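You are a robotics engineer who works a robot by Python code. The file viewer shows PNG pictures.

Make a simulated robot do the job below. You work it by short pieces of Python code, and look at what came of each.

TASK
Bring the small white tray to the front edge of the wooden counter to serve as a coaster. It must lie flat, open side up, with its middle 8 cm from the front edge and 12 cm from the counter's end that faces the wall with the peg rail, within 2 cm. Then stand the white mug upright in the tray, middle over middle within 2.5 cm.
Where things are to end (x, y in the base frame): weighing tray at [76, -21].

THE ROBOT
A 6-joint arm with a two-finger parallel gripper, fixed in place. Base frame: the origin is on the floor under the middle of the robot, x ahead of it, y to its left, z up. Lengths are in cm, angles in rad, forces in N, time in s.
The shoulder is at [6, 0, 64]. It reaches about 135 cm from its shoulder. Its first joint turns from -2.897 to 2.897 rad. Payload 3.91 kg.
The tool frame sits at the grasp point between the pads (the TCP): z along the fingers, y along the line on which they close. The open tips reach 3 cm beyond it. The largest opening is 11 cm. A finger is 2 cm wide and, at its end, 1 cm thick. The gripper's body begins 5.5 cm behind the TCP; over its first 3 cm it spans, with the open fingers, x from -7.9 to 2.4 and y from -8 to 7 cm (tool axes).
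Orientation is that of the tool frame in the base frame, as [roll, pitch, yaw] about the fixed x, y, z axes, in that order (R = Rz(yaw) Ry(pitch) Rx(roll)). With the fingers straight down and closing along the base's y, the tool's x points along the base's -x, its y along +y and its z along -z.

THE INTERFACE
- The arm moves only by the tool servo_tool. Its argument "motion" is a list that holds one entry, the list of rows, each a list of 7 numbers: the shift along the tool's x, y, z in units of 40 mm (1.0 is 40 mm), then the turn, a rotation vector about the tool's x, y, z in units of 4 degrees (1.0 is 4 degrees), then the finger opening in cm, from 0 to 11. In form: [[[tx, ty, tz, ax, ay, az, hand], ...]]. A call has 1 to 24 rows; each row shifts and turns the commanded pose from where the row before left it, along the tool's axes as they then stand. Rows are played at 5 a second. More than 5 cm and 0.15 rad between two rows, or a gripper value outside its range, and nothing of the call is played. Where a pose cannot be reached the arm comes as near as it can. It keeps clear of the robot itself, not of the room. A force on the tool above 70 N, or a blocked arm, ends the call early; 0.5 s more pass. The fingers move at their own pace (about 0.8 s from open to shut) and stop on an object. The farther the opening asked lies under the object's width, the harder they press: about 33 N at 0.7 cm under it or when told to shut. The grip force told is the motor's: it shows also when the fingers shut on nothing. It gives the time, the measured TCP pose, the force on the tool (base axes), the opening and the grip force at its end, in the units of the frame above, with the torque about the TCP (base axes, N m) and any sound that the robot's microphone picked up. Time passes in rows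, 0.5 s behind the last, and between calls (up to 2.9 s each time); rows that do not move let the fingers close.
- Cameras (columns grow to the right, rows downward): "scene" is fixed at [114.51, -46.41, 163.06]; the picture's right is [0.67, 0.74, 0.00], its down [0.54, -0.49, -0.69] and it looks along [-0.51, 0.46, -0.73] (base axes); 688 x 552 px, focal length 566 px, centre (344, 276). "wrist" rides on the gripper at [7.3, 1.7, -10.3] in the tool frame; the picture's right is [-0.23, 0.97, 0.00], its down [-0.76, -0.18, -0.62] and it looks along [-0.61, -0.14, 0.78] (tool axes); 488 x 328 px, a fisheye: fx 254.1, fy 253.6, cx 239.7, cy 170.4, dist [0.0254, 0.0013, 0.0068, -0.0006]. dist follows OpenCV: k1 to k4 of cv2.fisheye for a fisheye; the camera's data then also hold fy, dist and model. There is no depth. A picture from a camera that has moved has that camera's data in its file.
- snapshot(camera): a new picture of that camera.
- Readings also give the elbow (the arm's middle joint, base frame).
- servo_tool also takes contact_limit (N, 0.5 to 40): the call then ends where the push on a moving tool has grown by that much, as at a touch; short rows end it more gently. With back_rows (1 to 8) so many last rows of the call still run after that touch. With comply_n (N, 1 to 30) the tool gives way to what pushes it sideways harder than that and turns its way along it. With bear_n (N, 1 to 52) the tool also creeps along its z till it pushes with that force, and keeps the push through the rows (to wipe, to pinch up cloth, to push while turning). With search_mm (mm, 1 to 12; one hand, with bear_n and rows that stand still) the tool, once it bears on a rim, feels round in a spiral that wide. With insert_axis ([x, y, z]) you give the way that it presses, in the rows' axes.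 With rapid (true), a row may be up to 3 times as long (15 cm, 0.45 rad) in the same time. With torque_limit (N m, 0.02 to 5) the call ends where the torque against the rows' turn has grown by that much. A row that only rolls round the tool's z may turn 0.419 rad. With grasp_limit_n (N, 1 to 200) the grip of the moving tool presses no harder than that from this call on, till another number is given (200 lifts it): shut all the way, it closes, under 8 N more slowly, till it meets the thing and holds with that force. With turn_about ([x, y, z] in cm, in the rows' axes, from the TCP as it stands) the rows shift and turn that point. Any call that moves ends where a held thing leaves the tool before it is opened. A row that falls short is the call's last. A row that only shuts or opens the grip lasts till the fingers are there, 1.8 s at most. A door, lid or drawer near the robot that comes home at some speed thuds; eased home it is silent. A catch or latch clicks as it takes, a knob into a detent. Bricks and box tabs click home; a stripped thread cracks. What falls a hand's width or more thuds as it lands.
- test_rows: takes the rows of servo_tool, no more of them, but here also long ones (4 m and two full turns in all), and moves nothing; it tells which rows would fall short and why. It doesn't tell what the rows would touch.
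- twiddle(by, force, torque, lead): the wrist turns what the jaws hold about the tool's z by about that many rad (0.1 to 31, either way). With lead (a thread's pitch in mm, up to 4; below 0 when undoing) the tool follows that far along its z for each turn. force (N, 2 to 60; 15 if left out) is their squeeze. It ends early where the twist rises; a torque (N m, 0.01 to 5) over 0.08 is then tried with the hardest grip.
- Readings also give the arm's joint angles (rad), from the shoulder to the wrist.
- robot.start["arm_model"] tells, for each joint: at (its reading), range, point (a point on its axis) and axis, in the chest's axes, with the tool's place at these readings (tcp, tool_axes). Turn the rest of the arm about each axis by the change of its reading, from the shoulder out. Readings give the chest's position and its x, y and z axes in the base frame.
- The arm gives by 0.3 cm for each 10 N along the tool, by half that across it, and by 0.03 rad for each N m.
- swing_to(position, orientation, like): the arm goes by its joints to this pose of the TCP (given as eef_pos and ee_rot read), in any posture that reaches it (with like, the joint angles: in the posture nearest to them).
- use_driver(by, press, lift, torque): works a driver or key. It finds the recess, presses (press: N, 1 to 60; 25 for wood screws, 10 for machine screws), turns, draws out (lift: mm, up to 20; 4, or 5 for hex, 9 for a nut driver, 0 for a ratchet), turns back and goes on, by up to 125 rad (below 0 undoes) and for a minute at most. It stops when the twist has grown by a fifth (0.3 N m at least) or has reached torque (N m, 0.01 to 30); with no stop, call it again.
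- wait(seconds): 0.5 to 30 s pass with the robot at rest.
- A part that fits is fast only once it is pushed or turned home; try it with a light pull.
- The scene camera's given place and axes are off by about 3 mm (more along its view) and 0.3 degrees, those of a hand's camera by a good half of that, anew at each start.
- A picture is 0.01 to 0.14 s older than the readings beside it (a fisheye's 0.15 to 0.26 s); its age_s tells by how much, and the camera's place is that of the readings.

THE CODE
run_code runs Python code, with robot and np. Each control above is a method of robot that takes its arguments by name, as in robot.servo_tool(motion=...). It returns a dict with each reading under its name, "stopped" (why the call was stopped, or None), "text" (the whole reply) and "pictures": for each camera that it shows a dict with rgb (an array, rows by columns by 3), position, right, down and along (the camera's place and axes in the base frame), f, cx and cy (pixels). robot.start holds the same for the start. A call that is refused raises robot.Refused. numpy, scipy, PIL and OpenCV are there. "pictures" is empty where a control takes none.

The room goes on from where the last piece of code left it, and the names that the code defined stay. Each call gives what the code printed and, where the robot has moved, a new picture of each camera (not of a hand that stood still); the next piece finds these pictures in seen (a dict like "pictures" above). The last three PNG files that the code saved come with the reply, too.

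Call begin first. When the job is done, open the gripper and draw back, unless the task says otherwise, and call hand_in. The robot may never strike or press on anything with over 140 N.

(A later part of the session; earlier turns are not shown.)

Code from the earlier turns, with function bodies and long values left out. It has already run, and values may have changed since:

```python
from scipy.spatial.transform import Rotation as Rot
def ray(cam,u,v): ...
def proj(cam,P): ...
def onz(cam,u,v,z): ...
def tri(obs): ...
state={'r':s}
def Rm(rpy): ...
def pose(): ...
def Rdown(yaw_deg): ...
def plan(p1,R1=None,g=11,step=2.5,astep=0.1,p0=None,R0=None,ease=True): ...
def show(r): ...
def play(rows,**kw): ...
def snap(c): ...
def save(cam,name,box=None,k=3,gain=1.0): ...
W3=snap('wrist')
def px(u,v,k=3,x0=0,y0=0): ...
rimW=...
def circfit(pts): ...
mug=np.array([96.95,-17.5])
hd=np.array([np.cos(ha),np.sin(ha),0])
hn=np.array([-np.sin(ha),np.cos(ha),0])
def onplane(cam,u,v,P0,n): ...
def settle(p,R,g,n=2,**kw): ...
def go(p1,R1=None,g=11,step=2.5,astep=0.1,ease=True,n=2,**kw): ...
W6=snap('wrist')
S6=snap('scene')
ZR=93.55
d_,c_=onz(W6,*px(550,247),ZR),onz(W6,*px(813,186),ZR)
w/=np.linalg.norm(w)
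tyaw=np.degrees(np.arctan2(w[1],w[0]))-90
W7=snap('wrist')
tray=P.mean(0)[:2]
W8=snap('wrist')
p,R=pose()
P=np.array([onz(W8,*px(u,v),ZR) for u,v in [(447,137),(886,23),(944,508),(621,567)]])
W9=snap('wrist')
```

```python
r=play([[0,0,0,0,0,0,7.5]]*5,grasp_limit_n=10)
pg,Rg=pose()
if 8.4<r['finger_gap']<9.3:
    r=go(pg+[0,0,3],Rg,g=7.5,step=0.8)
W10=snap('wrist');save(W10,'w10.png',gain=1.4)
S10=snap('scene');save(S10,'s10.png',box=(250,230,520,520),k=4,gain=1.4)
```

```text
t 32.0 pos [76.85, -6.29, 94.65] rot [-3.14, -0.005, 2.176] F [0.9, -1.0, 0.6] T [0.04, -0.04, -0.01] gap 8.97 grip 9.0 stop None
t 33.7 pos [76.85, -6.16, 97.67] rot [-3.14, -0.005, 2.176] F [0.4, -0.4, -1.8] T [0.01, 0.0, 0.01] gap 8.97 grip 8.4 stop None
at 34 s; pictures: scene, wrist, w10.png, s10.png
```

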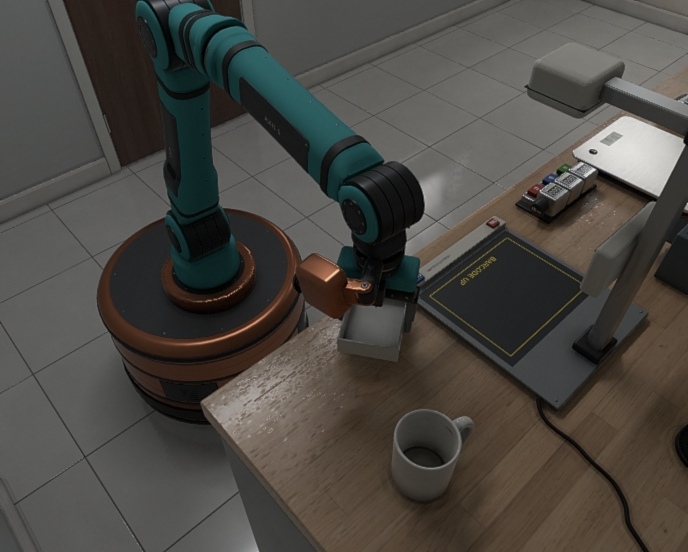

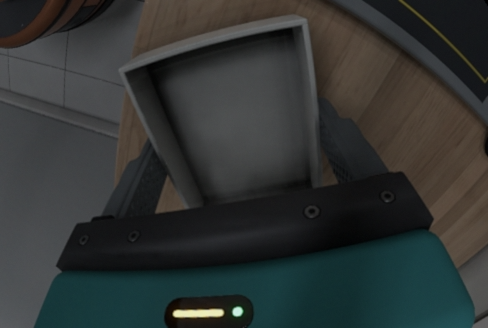

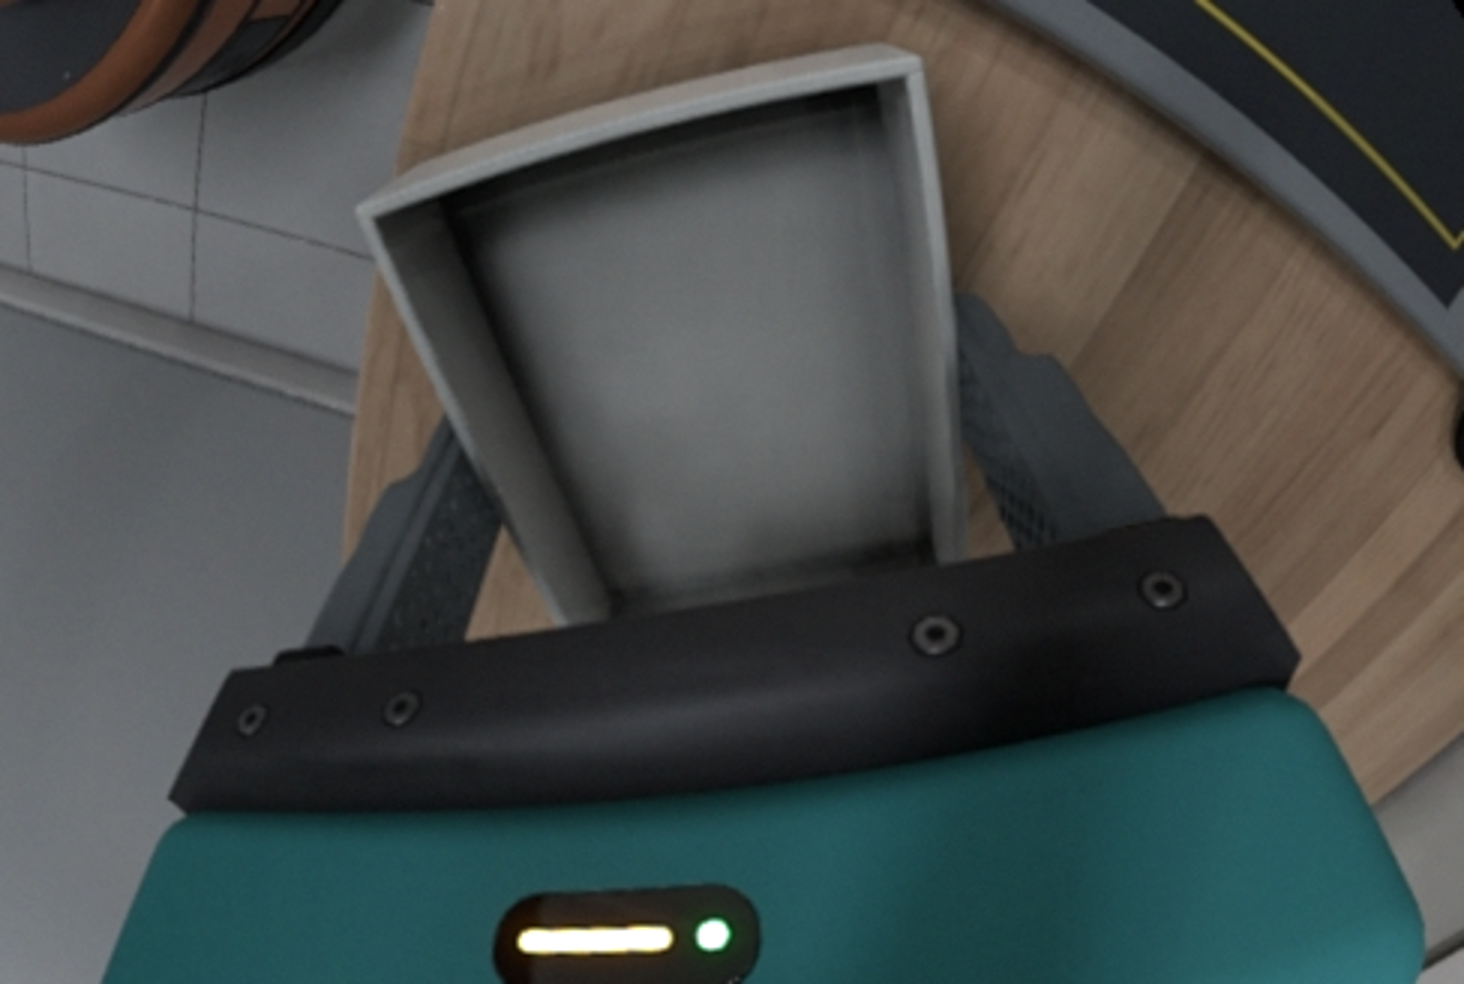

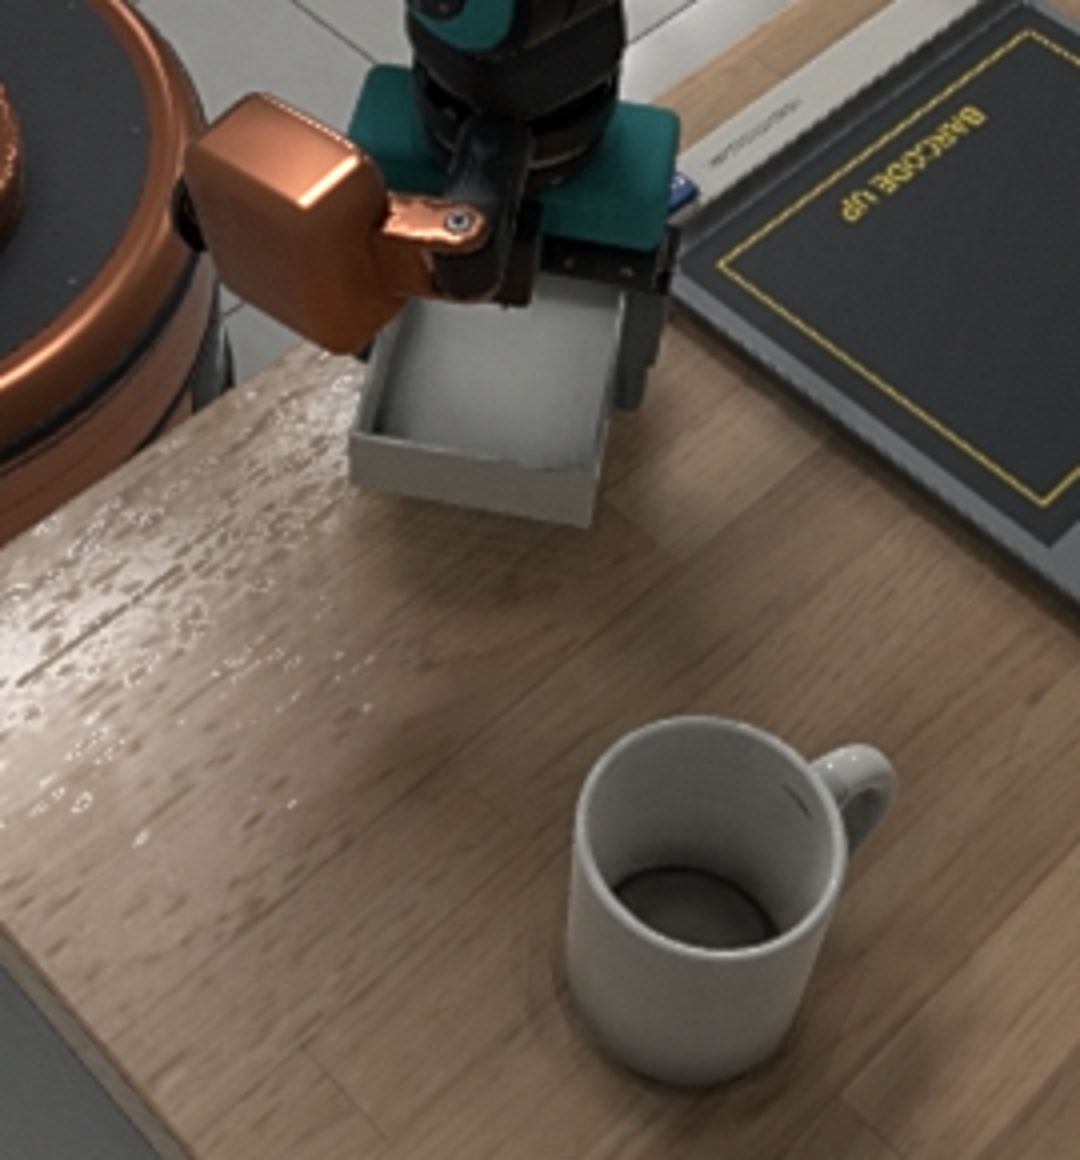

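```python
goal=np.array([76.3,-20.9]);gy=-84
Rp=Rot.from_euler('z',gy-tyaw,degrees=True).as_matrix()@Rg
r=go([*goal,97.7],Rp,g=7.5,step=1.2,astep=0.05)
r=settle([*goal,96],Rp,7.5)
W11=snap('wrist');save(W11,'w11.png',gain=1.4)
```

```text
t 37.2 pos [76.17, -21.06, 97.62] rot [3.14, -0.008, 1.68] F [0.8, 0.3, -1.7] T [-0.01, 0.0, -0.02] gap 8.97 grip 8.4 stop None
t 37.9 pos [76.34, -21.05, 96.04] rot [-3.135, -0.001, 1.671] F [-1.2, -0.4, -0.5] T [0.0, 0.01, -0.05] gap 8.97 grip 8.6 stop None
at 38 s; pictures: scene, wrist, w11.png
```

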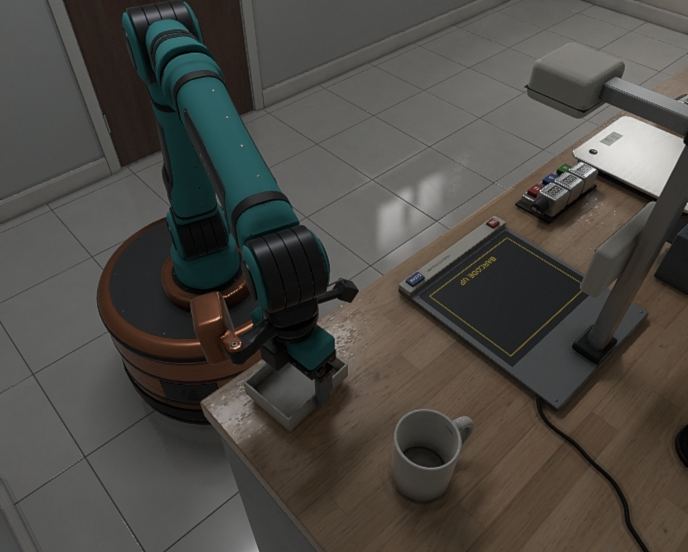

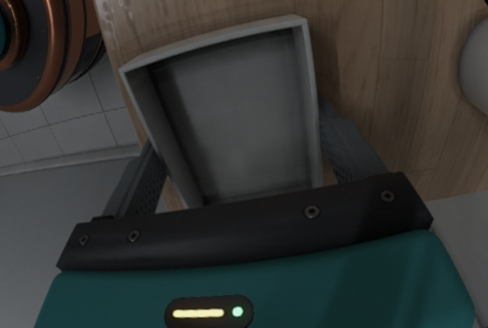

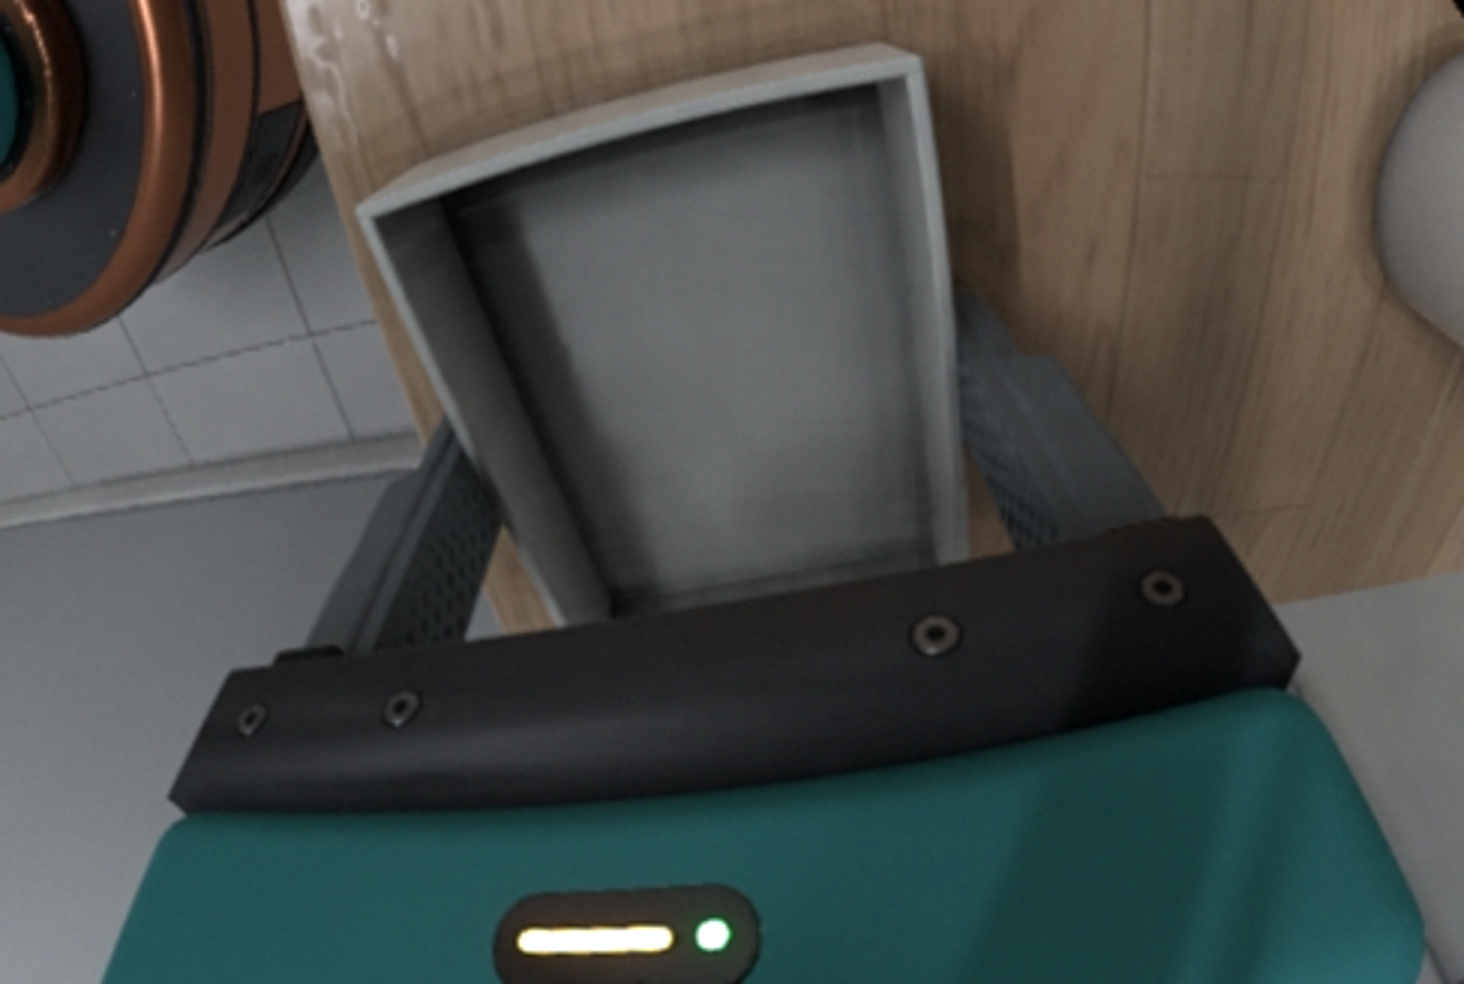

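```python
r=go([*goal,94.45],Rp,g=7.5,step=0.2,ease=False,contact_limit=3)
r=robot.wait(seconds=0.5);state['r']=r;show(r)
```

```text
t 40.3 pos [76.33, -20.84, 94.77] rot [3.141, -0.003, 1.678] F [-0.6, 0.7, -0.6] T [0.03, 0.01, -0.01] gap 8.97 grip 8.5 stop stopped in row 9: the force on the tool changed by as much as was asked; the commanded pose now lies on the row's line, as far along as the tool got
t 40.8 pos [76.33, -20.84, 94.78] rot [3.141, -0.003, 1.678] F [-0.5, -0.6, -1.0] T [0.01, -0.02, 0.01] gap 8.97 grip 8.6 stop None
at 41 s; pictures: scene, wrist
```

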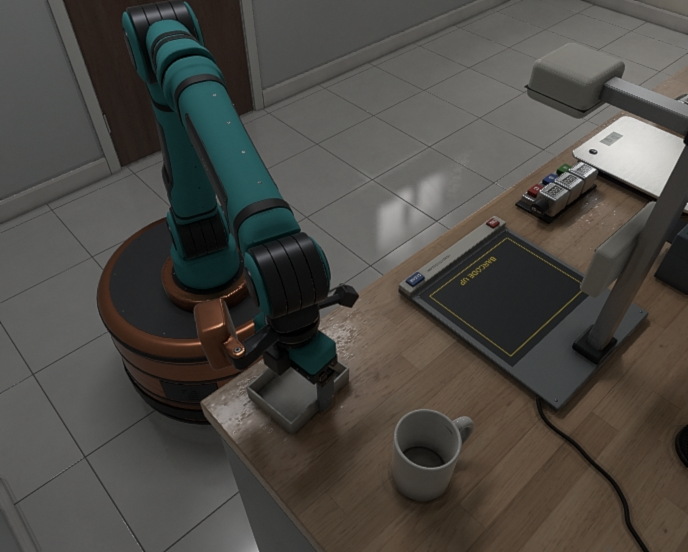

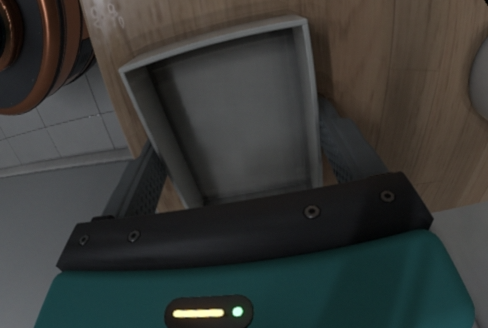

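```python
r=play([[0,0,0.025,0,0,0,7.5],[0,0,0,0,0,0,7.5],[0,0,0,0,0,0,7.5]])
pT,RT=pose()
r=play([[0,0,0,0,0,0,9.6],[0,0,0,0,0,0,11],[0,0,0,0,0,0,11]])
r=go([pT[0],pT[1],104],RT,step=1.2,n=4)
W12=snap('wrist');save(W12,'w12.png',gain=1.4)
```

```text
t 41.4 pos [76.35, -20.86, 94.74] rot [3.141, -0.003, 1.678] F [-0.1, 0.3, 0.5] T [0.0, 0.03, 0.01] gap 8.97 grip 8.9 stop None
t 42.6 pos [76.27, -20.89, 94.61] rot [-3.141, -0.005, 1.678] F [-0.3, 0.1, 0.2] T [0.01, 0.0, 0.04] gap 10.97 grip 0.2 stop None
t 45.5 pos [76.29, -20.76, 104.19] rot [3.14, 0.001, 1.678] F [-0.1, 0.1, 0.1] T [-0.04, -0.03, 0.02] gap 10.97 grip 0.1 stop None
at 46 s; pictures: scene, wrist, w12.png
```

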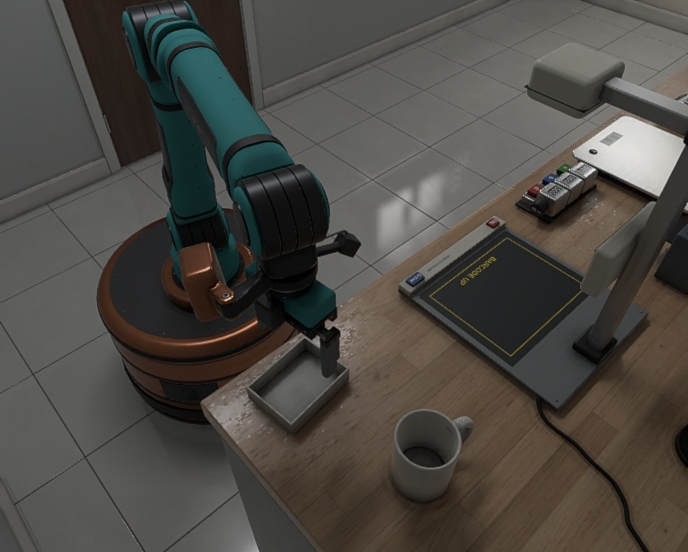

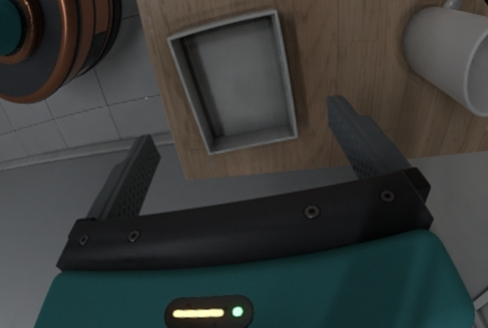

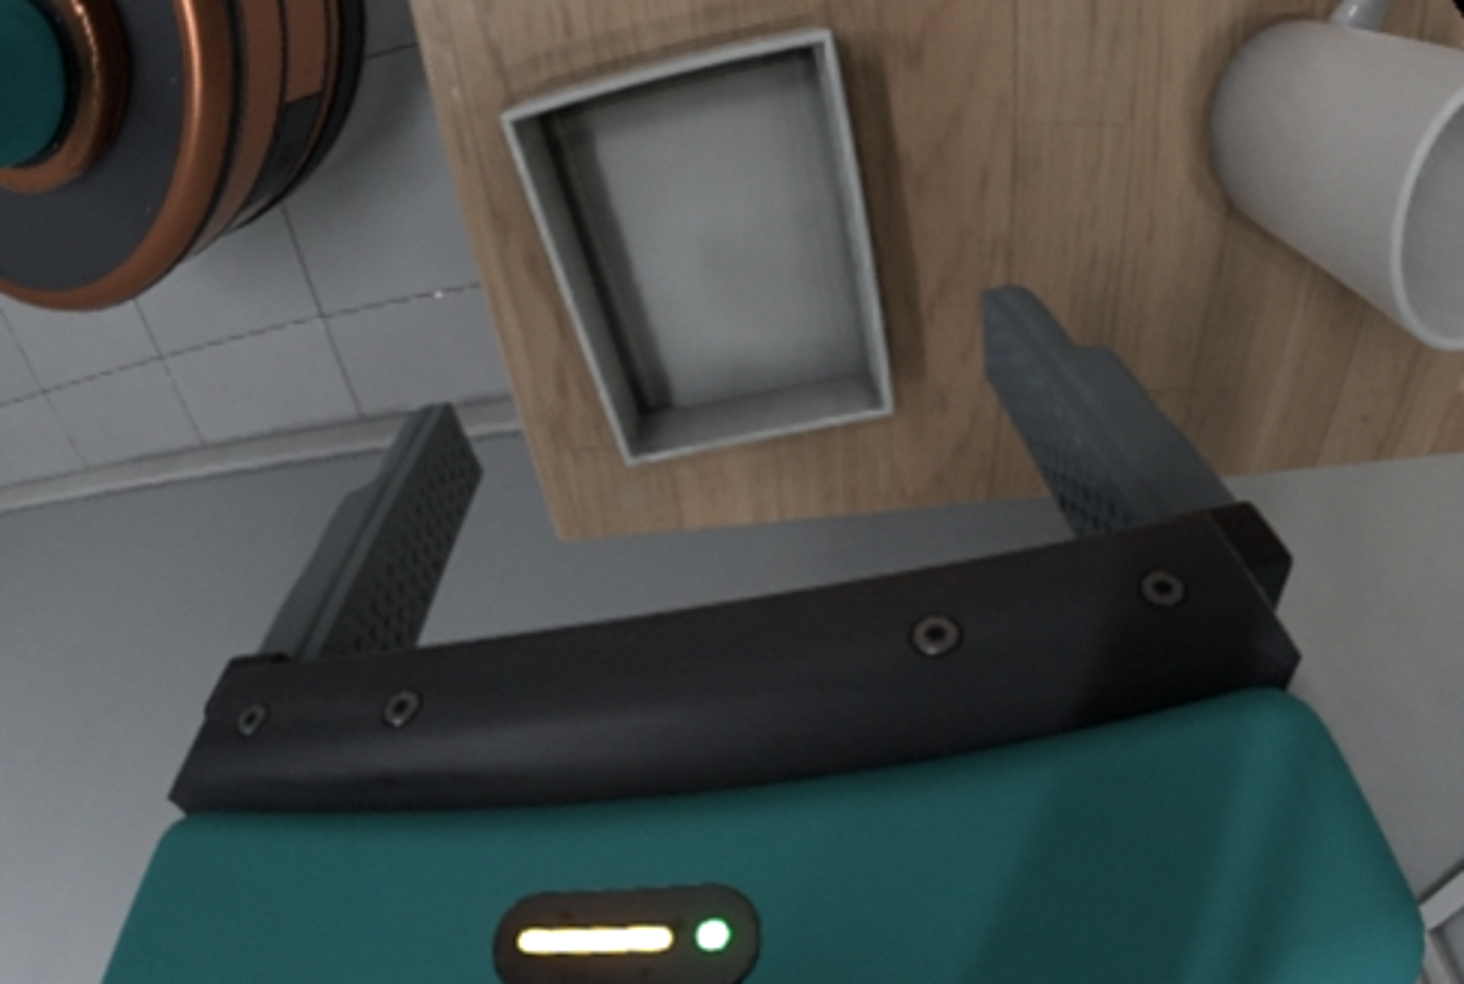

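```python
p,R=pose()
P=np.array([onz(W12,*px(u,v),ZR) for u,v in [(508,120),(825,37),(886,410),(631,460)]]);print(P.mean(0),np.linalg.norm(P-np.roll(P,-1,0),axis=1));print((P-p)@R)
trayP=P.copy();tray=P.mean(0)[:2]
a=(P[0]-P[3]+P[1]-P[2])[:2];print('axis',np.degrees(np.arctan2(a[1],a[0])))
print('edges',[onz(W12,*px(u,v),90.55) for u,v in [(559,540),(482,283),(410,10),(800,522),(1400,458)]])
r=go([86,-13,106],Rdown(-68),n=4)
W13=snap('wrist');save(W13,'w13.png',gain=1.4)
S13=snap('scene');save(S13,'s13.png',box=(180,280,500,520),k=4,gain=1.4)
```

```text
[ 76.15 -21.15  93.55] [ 8.56 11.58  8.49 11.51]
[[ 5.36 -4.5  10.63]
 [ 5.46  4.06 10.64]
 [-6.12  4.07 10.65]
 [-6.15 -4.43 10.64]]
axis 96.35229427362016
edges [array([ 68.11, -32.94,  90.55]), array([ 68.2 , -21.49,  90.55]), array([ 68.14, -12.16,  90.55]), array([ 78.08, -33.21,  90.55]), array([108.86, -33.08,  90.55])]
t 48.0 pos [86.01, -13.03, 105.75] rot [-3.141, 0.004, 1.956] F [0.1, -0.2, 0.2] T [0.0, -0.01, -0.01] gap 10.97 grip 0.1 stop None
at 48 s; pictures: scene, wrist, w13.png, s13.png
```

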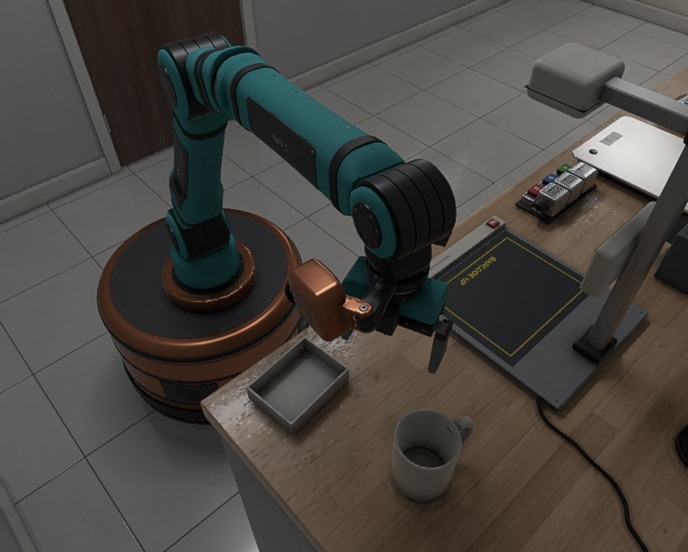

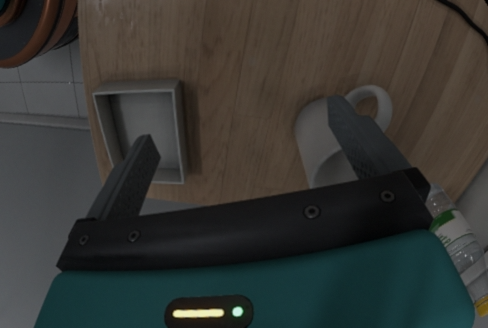

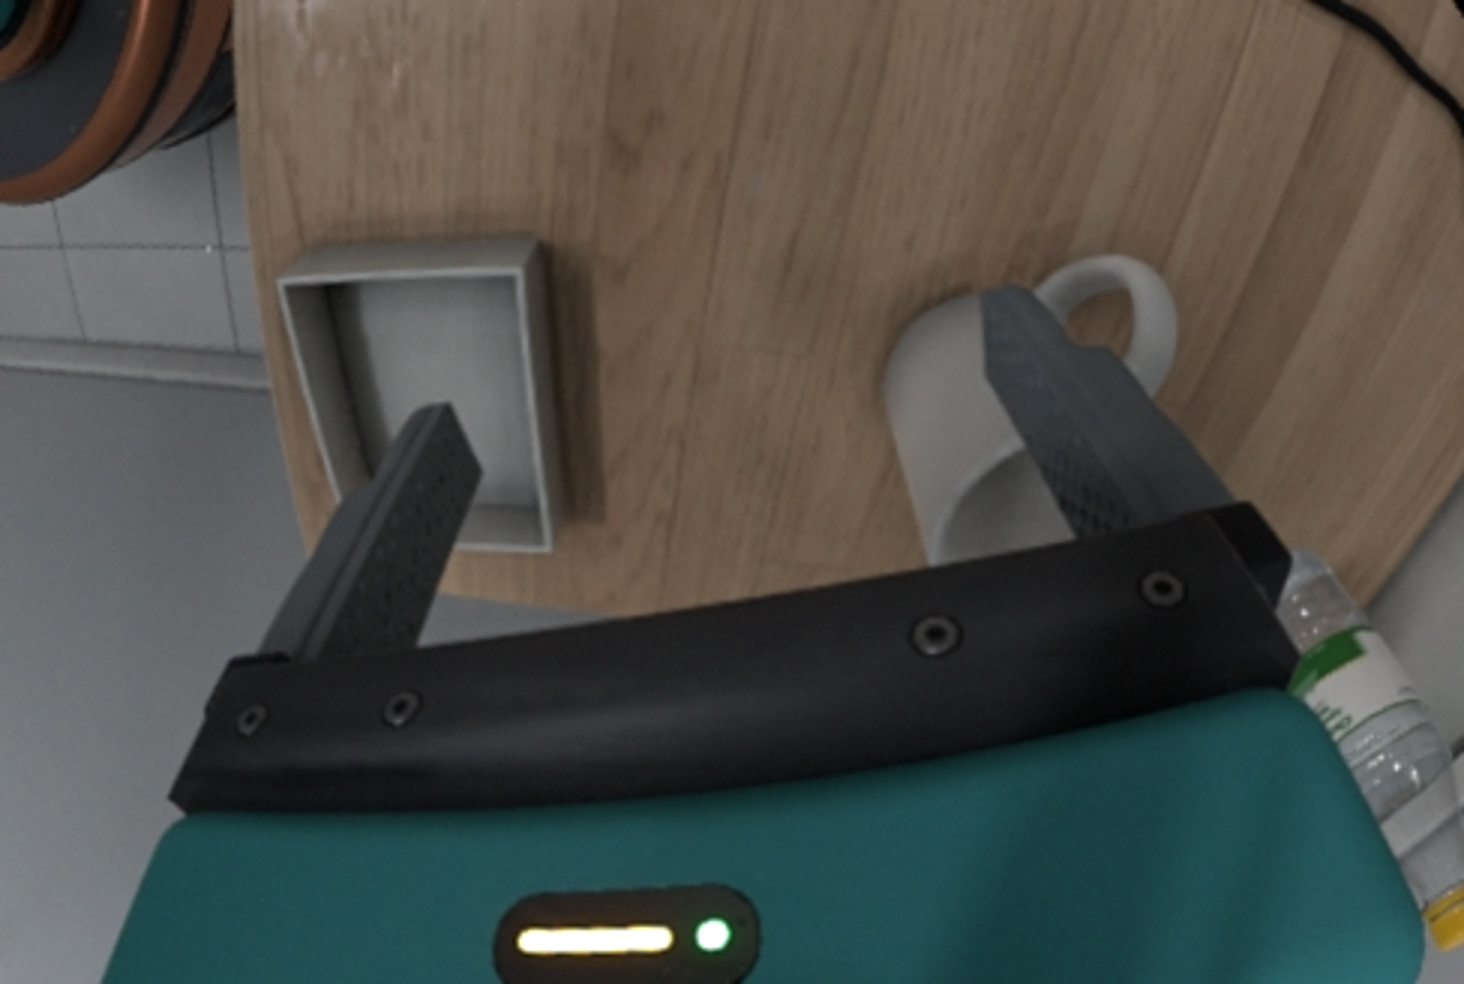

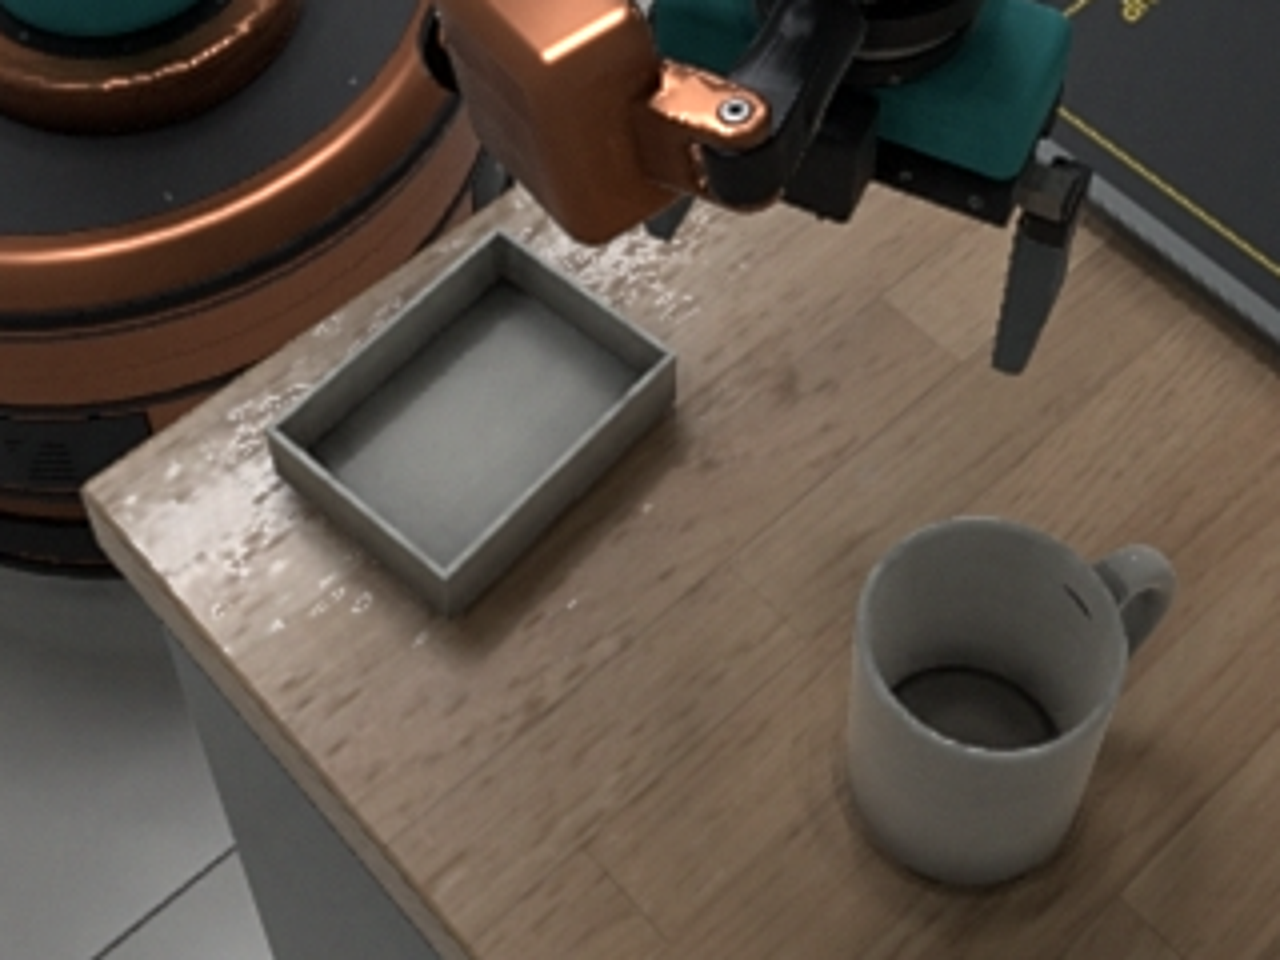

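```python
print('bottle',onz(W13,*px(1290,580),90.5))
r=go([81,-13.5,102],Rdown(-74),n=4)
W14=snap('wrist');save(W14,'w14.png',gain=1.4);save(W14,'w14c.png',box=(340,50,488,190),k=8,gain=1.6)
```

```text
bottle [121.15 -25.92  90.5 ]
t 49.9 pos [81.06, -13.46, 102.21] rot [3.139, -0.008, 1.849] F [0.8, -0.4, 0.2] T [-0.02, 0.01, 0.0] gap 10.97 grip 0.0 stop None
at 50 s; pictures: scene, wrist, w14.png, w14c.png
```

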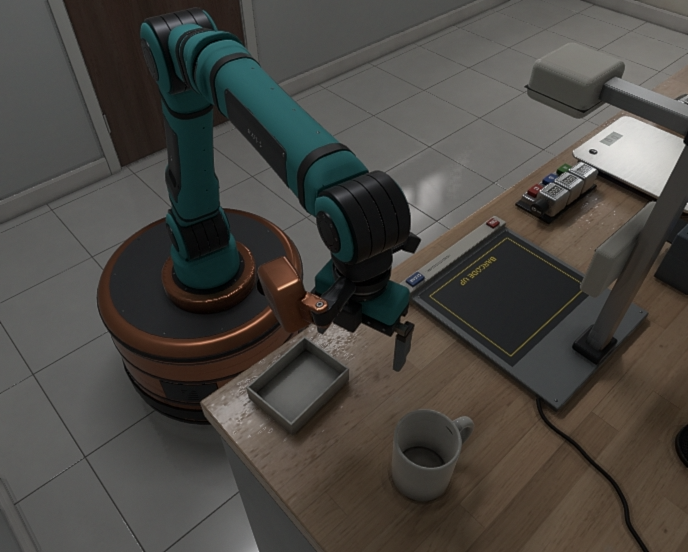

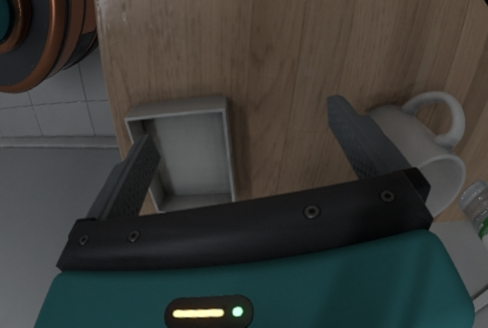

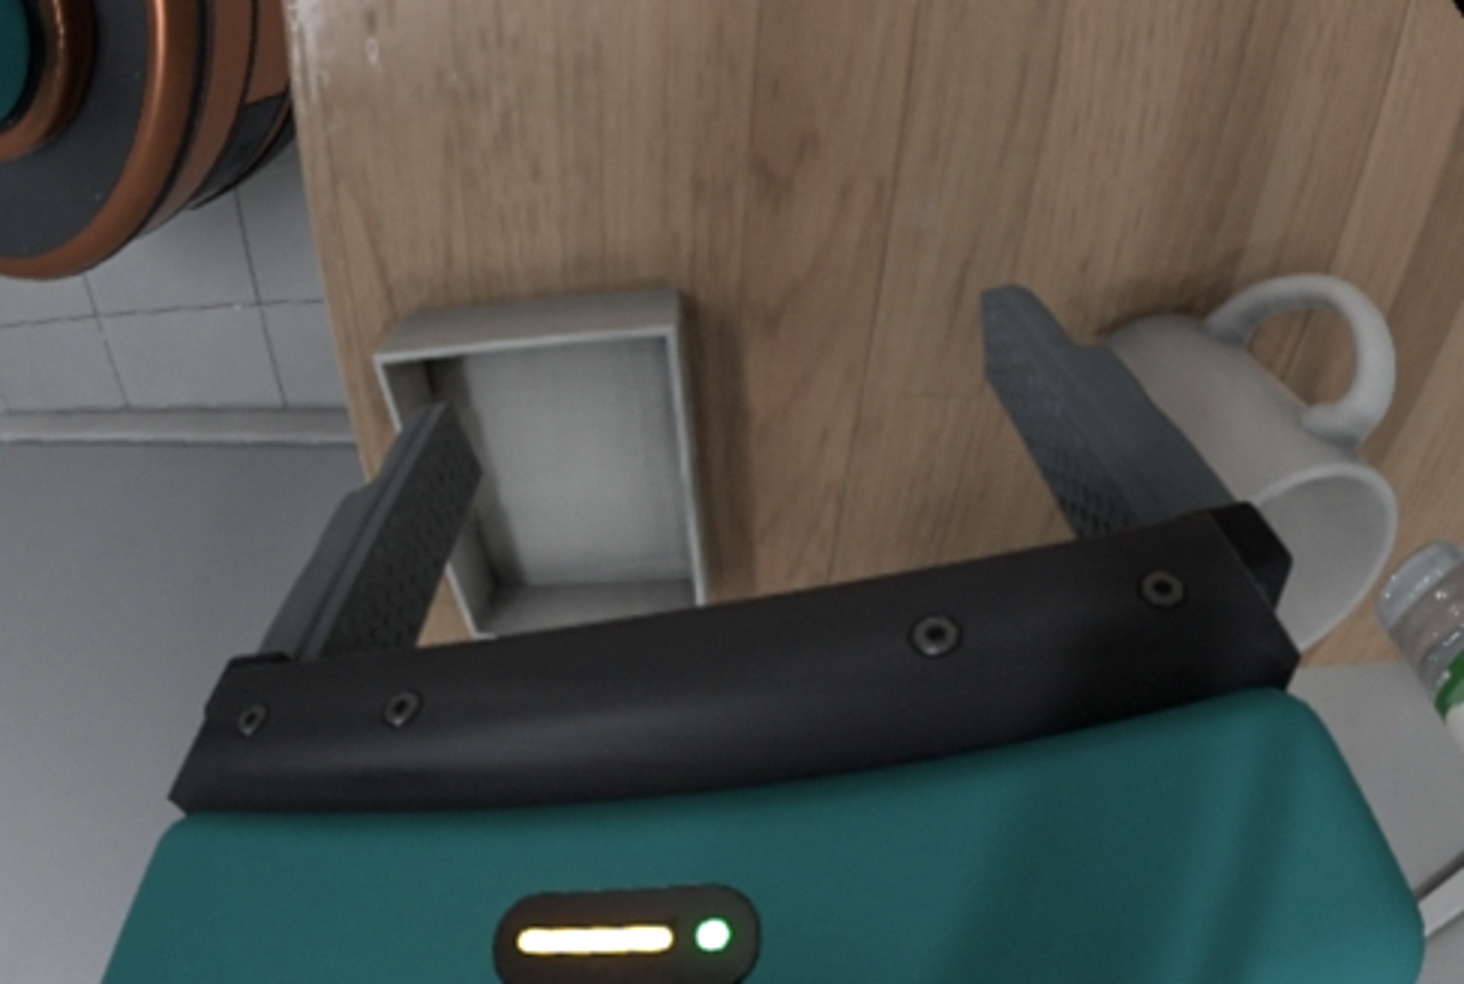

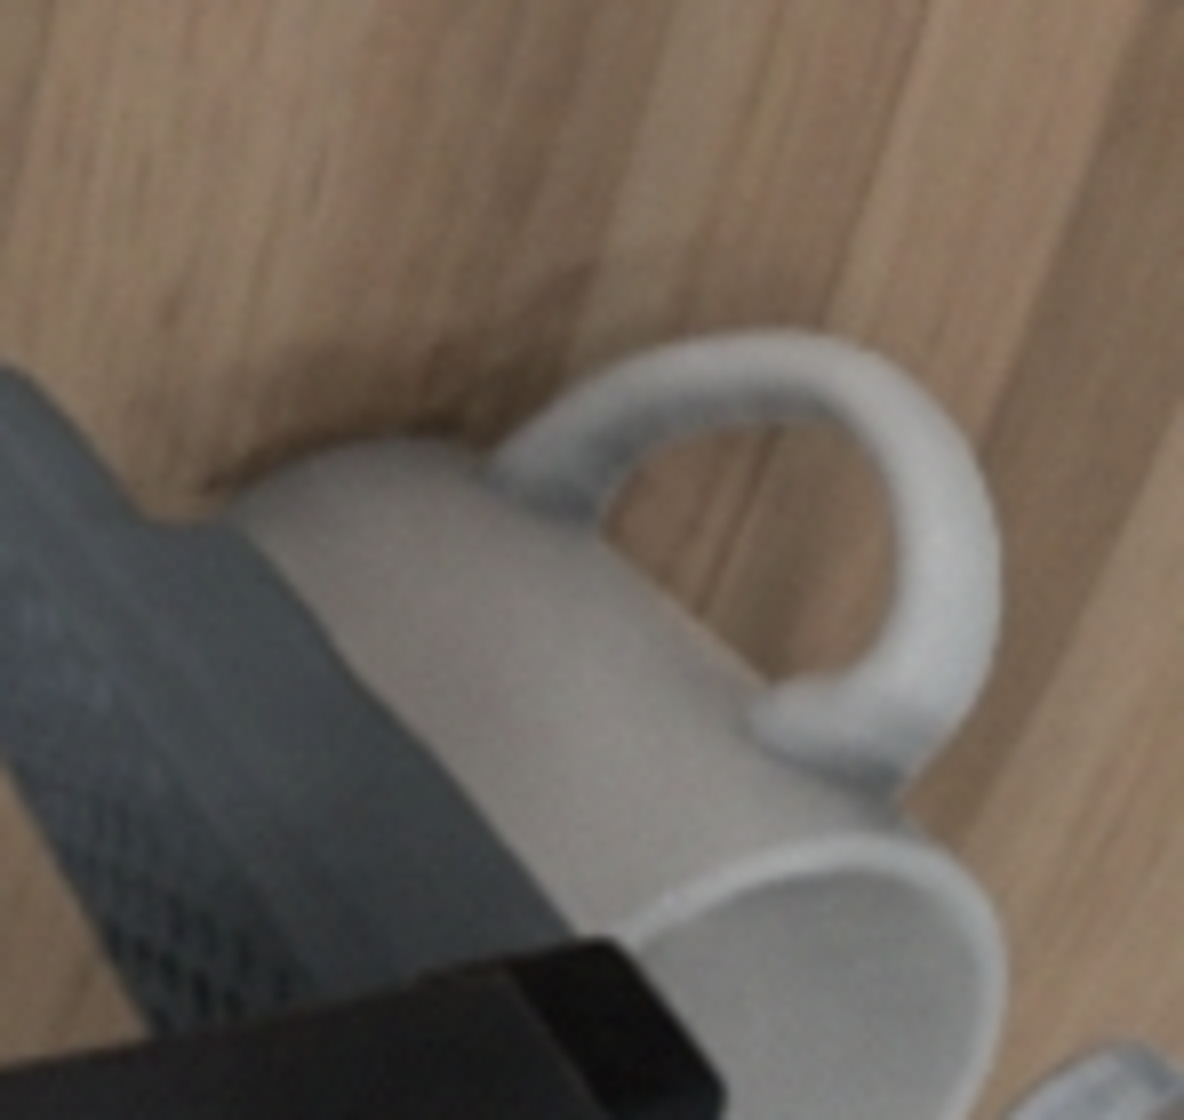

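```python
for off in (0.0,0.5):
    print('off',off)
    for u,v in [(485,462),(540,410),(600,368),(680,338),(770,328),(870,350),(960,440),(1000,580),(975,705)]:
        P=onplane(W14,*px(u,v,8,340,50),np.r_[mug,0]+hn*off,hn);print('  r %.2f h %.2f'%((P-np.r_[mug,0])@hd,P[2]-90.5))
r=go([83,-14.5,109],Rdown(-80),n=0)
r=go([*mug,109],Rdown(-101),n=4)
W15=snap('wrist');save(W15,'w15.png',gain=1.4);save(W15,'w15c.png',box=(160,0,340,180),k=6,gain=1.6)
```

```text
off 0.0
  r 3.46 h 0.37
  r 4.47 h 0.86
  r 5.38 h 1.51
  r 6.27 h 2.54
  r 6.97 h 3.79
  r 7.38 h 5.31
  r 7.13 h 7.01
  r 6.24 h 8.36
  r 5.12 h 8.91
off 0.5
  r 3.58 h 0.97
  r 4.57 h 1.44
  r 5.45 h 2.07
  r 6.31 h 3.07
  r 6.99 h 4.29
  r 7.40 h 5.76
  r 7.15 h 7.42
  r 6.29 h 8.73
  r 5.20 h 9.27
t 51.5 pos [82.83, -14.48, 108.79] rot [-3.138, 0.002, 1.747] F [-0.2, -0.2, 0.2] T [0.0, 0.01, -0.04] gap 10.97 grip 0.1 stop None
t 54.5 pos [97.01, -17.55, 108.96] rot [3.14, -0.008, 1.375] F [0.3, -1.0, -0.2] T [0.02, 0.01, 0.01] gap 10.97 grip 0.2 stop None
at 55 s; pictures: scene, wrist, w15.png, w15c.png
```

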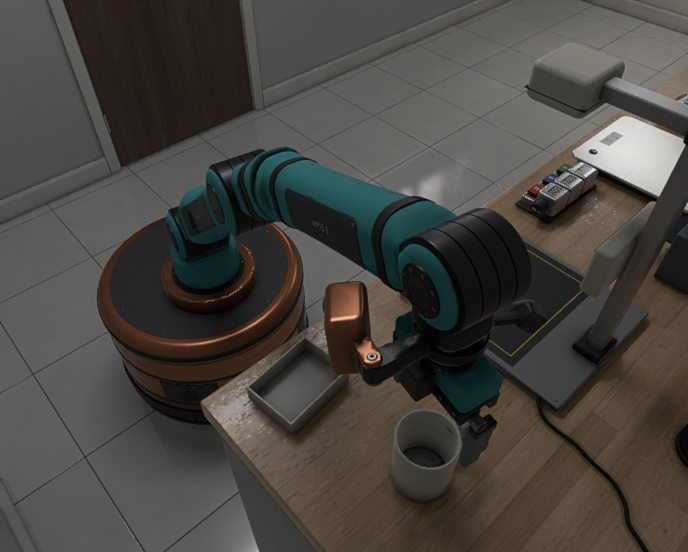

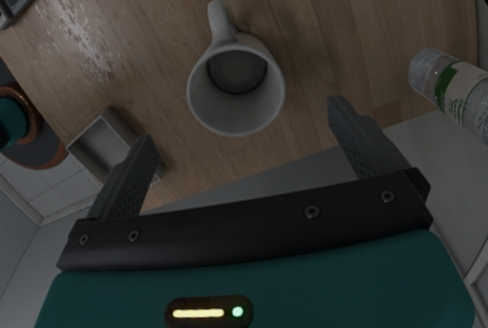

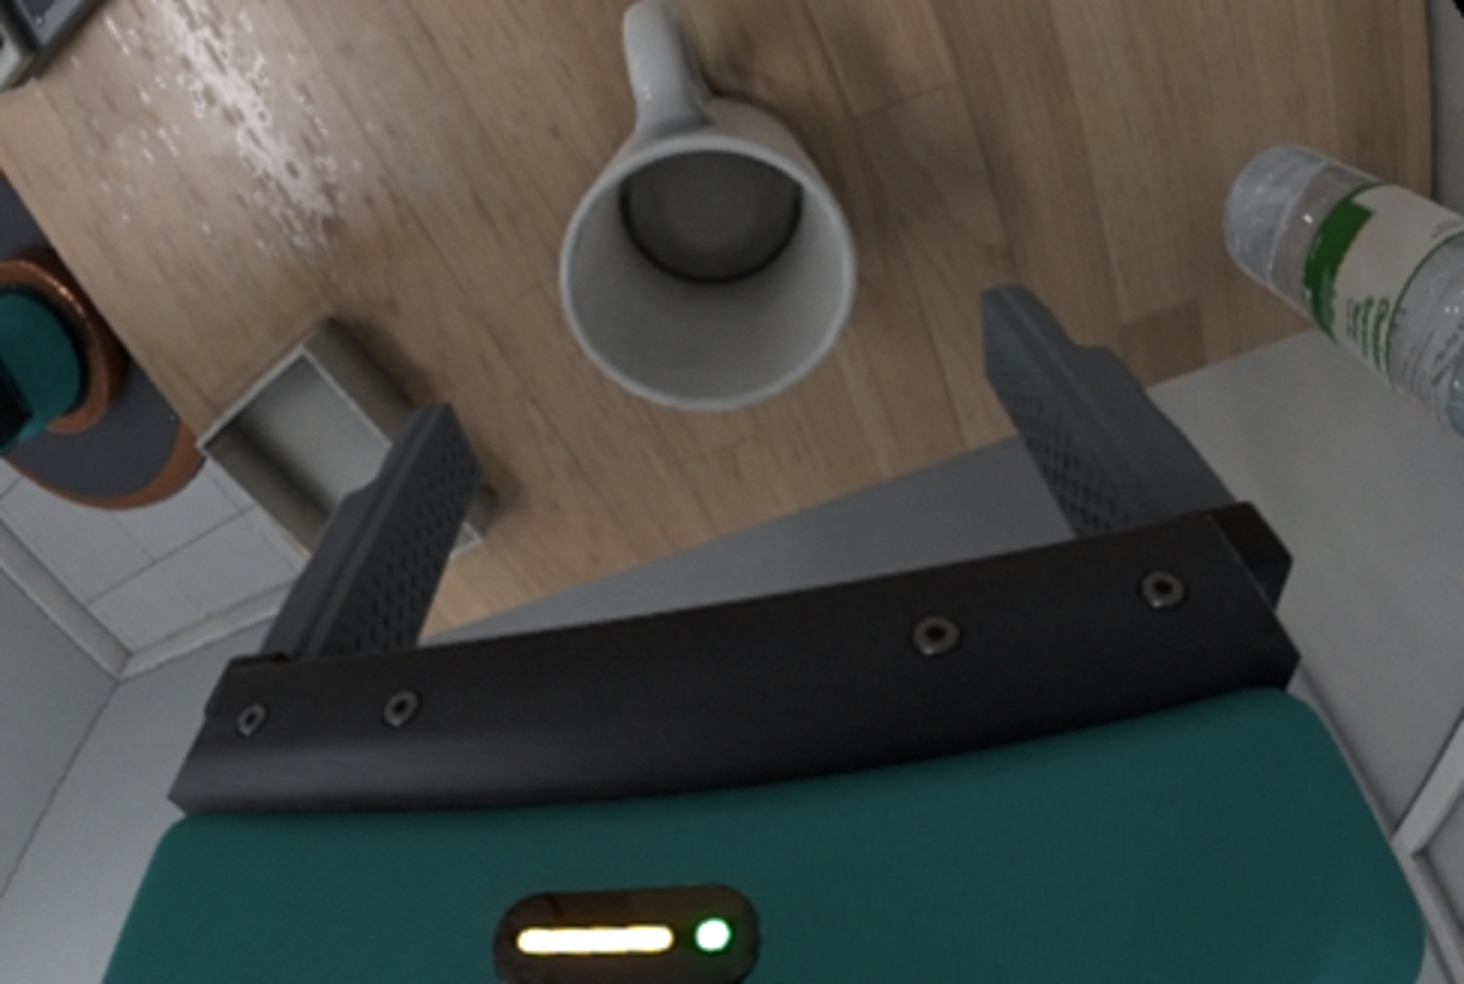

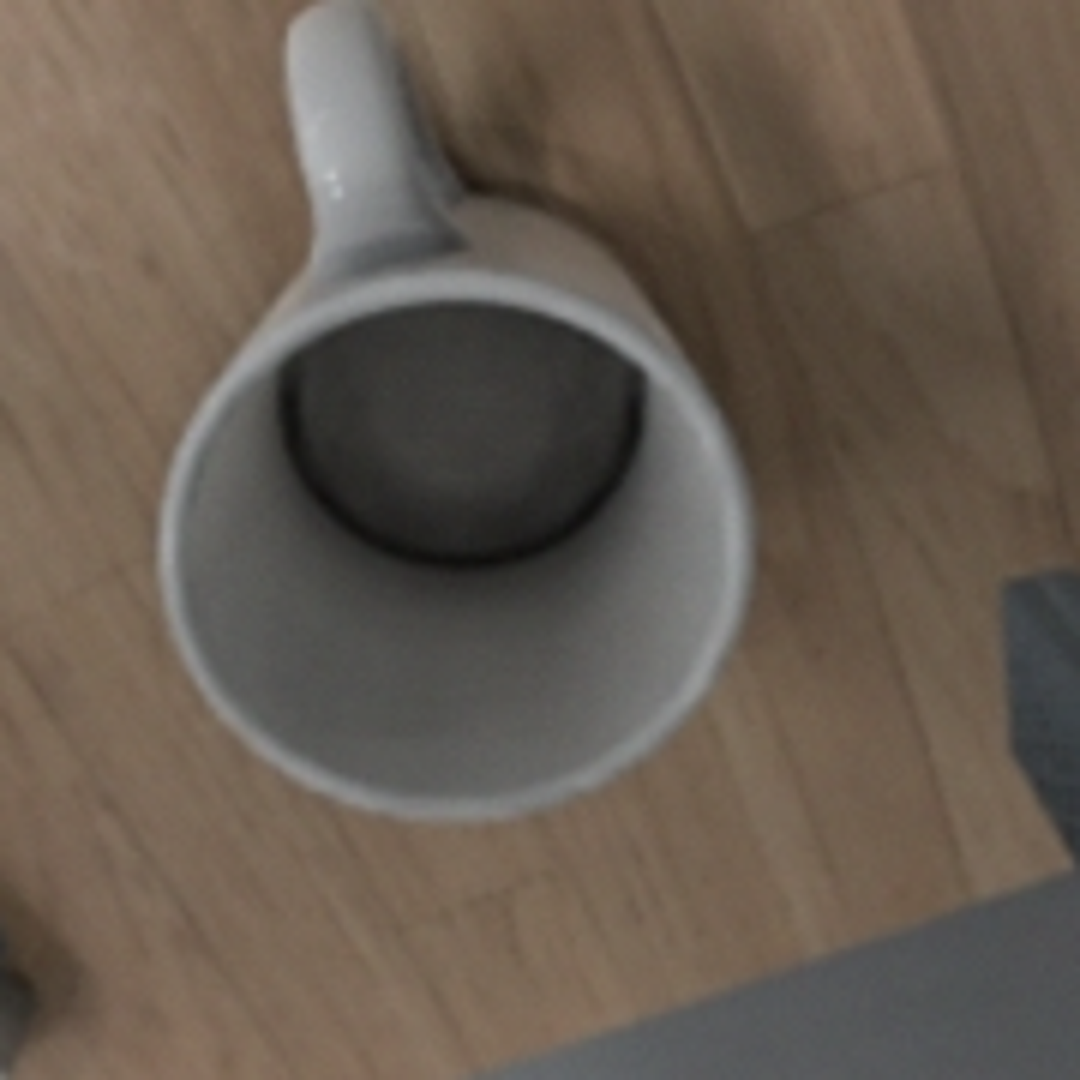

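```python
p,R=pose()
rim15=[px(u,v,6,160,0) for u,v in [(158,555),(180,450),(245,350),(340,288),(455,267),(570,292),(670,355),(735,455),(753,540),(735,635),(670,735),(570,800),(450,822),(340,802),(240,745),(178,650)]]
for z in (99.5,99.8,100.1,100.4):
    c=circfit(np.array([onz(W15,u,v,z) for u,v in rim15]));print(z,c,(np.r_[c[0],z]-p)@R,circfit(np.array([onz(W3,u,v,z) for u,v in rimW])))
for (u,v,z) in [(330,12,97),(345,100,99.2),(370,200,99.4)]:
    Q=onz(W15,*px(u,v,6,160,0),z);c=circfit(np.array([onz(W15,a,b,100) for a,b in rim15]))[0];print(Q,np.degrees(np.arctan2(Q[1]-c[1],Q[0]-c[0])))
```

```text
99.5 (array([ 96.61, -17.6 ]), np.float64(4.104), np.float64(0.034)) [-0.21 -0.4   9.46] (array([ 97.31, -17.56]), np.float64(4.122), np.float64(0.034))
99.8 (array([ 96.66, -17.5 ]), np.float64(4.042), np.float64(0.034)) [-0.09 -0.37  9.16] (array([ 97.13, -17.54]), np.float64(4.068), np.float64(0.033))
100.1 (array([ 96.71, -17.4 ]), np.float64(3.98), np.float64(0.033)) [ 0.02 -0.33  8.86] (array([ 96.95, -17.53]), np.float64(4.014), np.float64(0.033))
100.4 (array([ 96.77, -17.3 ]), np.float64(3.918), np.float64(0.033)) [ 0.13 -0.3   8.56] (array([ 96.77, -17.51]), np.float64(3.96), np.float64(0.032))
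[ 98.15 -10.16  97.  ] 78.66427843984899
[ 98.02 -11.33  99.2 ] 77.78007615843077
[ 97.76 -12.62  99.4 ] 77.55039170959888
at 55 s; pictures: none, as the robot has not moved
```

```python
mug=np.array([96.85,-17.4]);my=-102
r=go([*mug,104.6],Rdown(my),step=1.0,contact_limit=4,n=3)
W16=snap('wrist');save(W16,'w16.png',gain=1.4)
```

```text
t 57.2 pos [96.77, -17.41, 104.68] rot [3.138, 0.002, 1.367] F [-0.6, 0.1, 1.0] T [0.0, 0.0, 0.0] gap 10.97 grip 0.0 stop None
at 57 s; pictures: scene, wrist, w16.png
```

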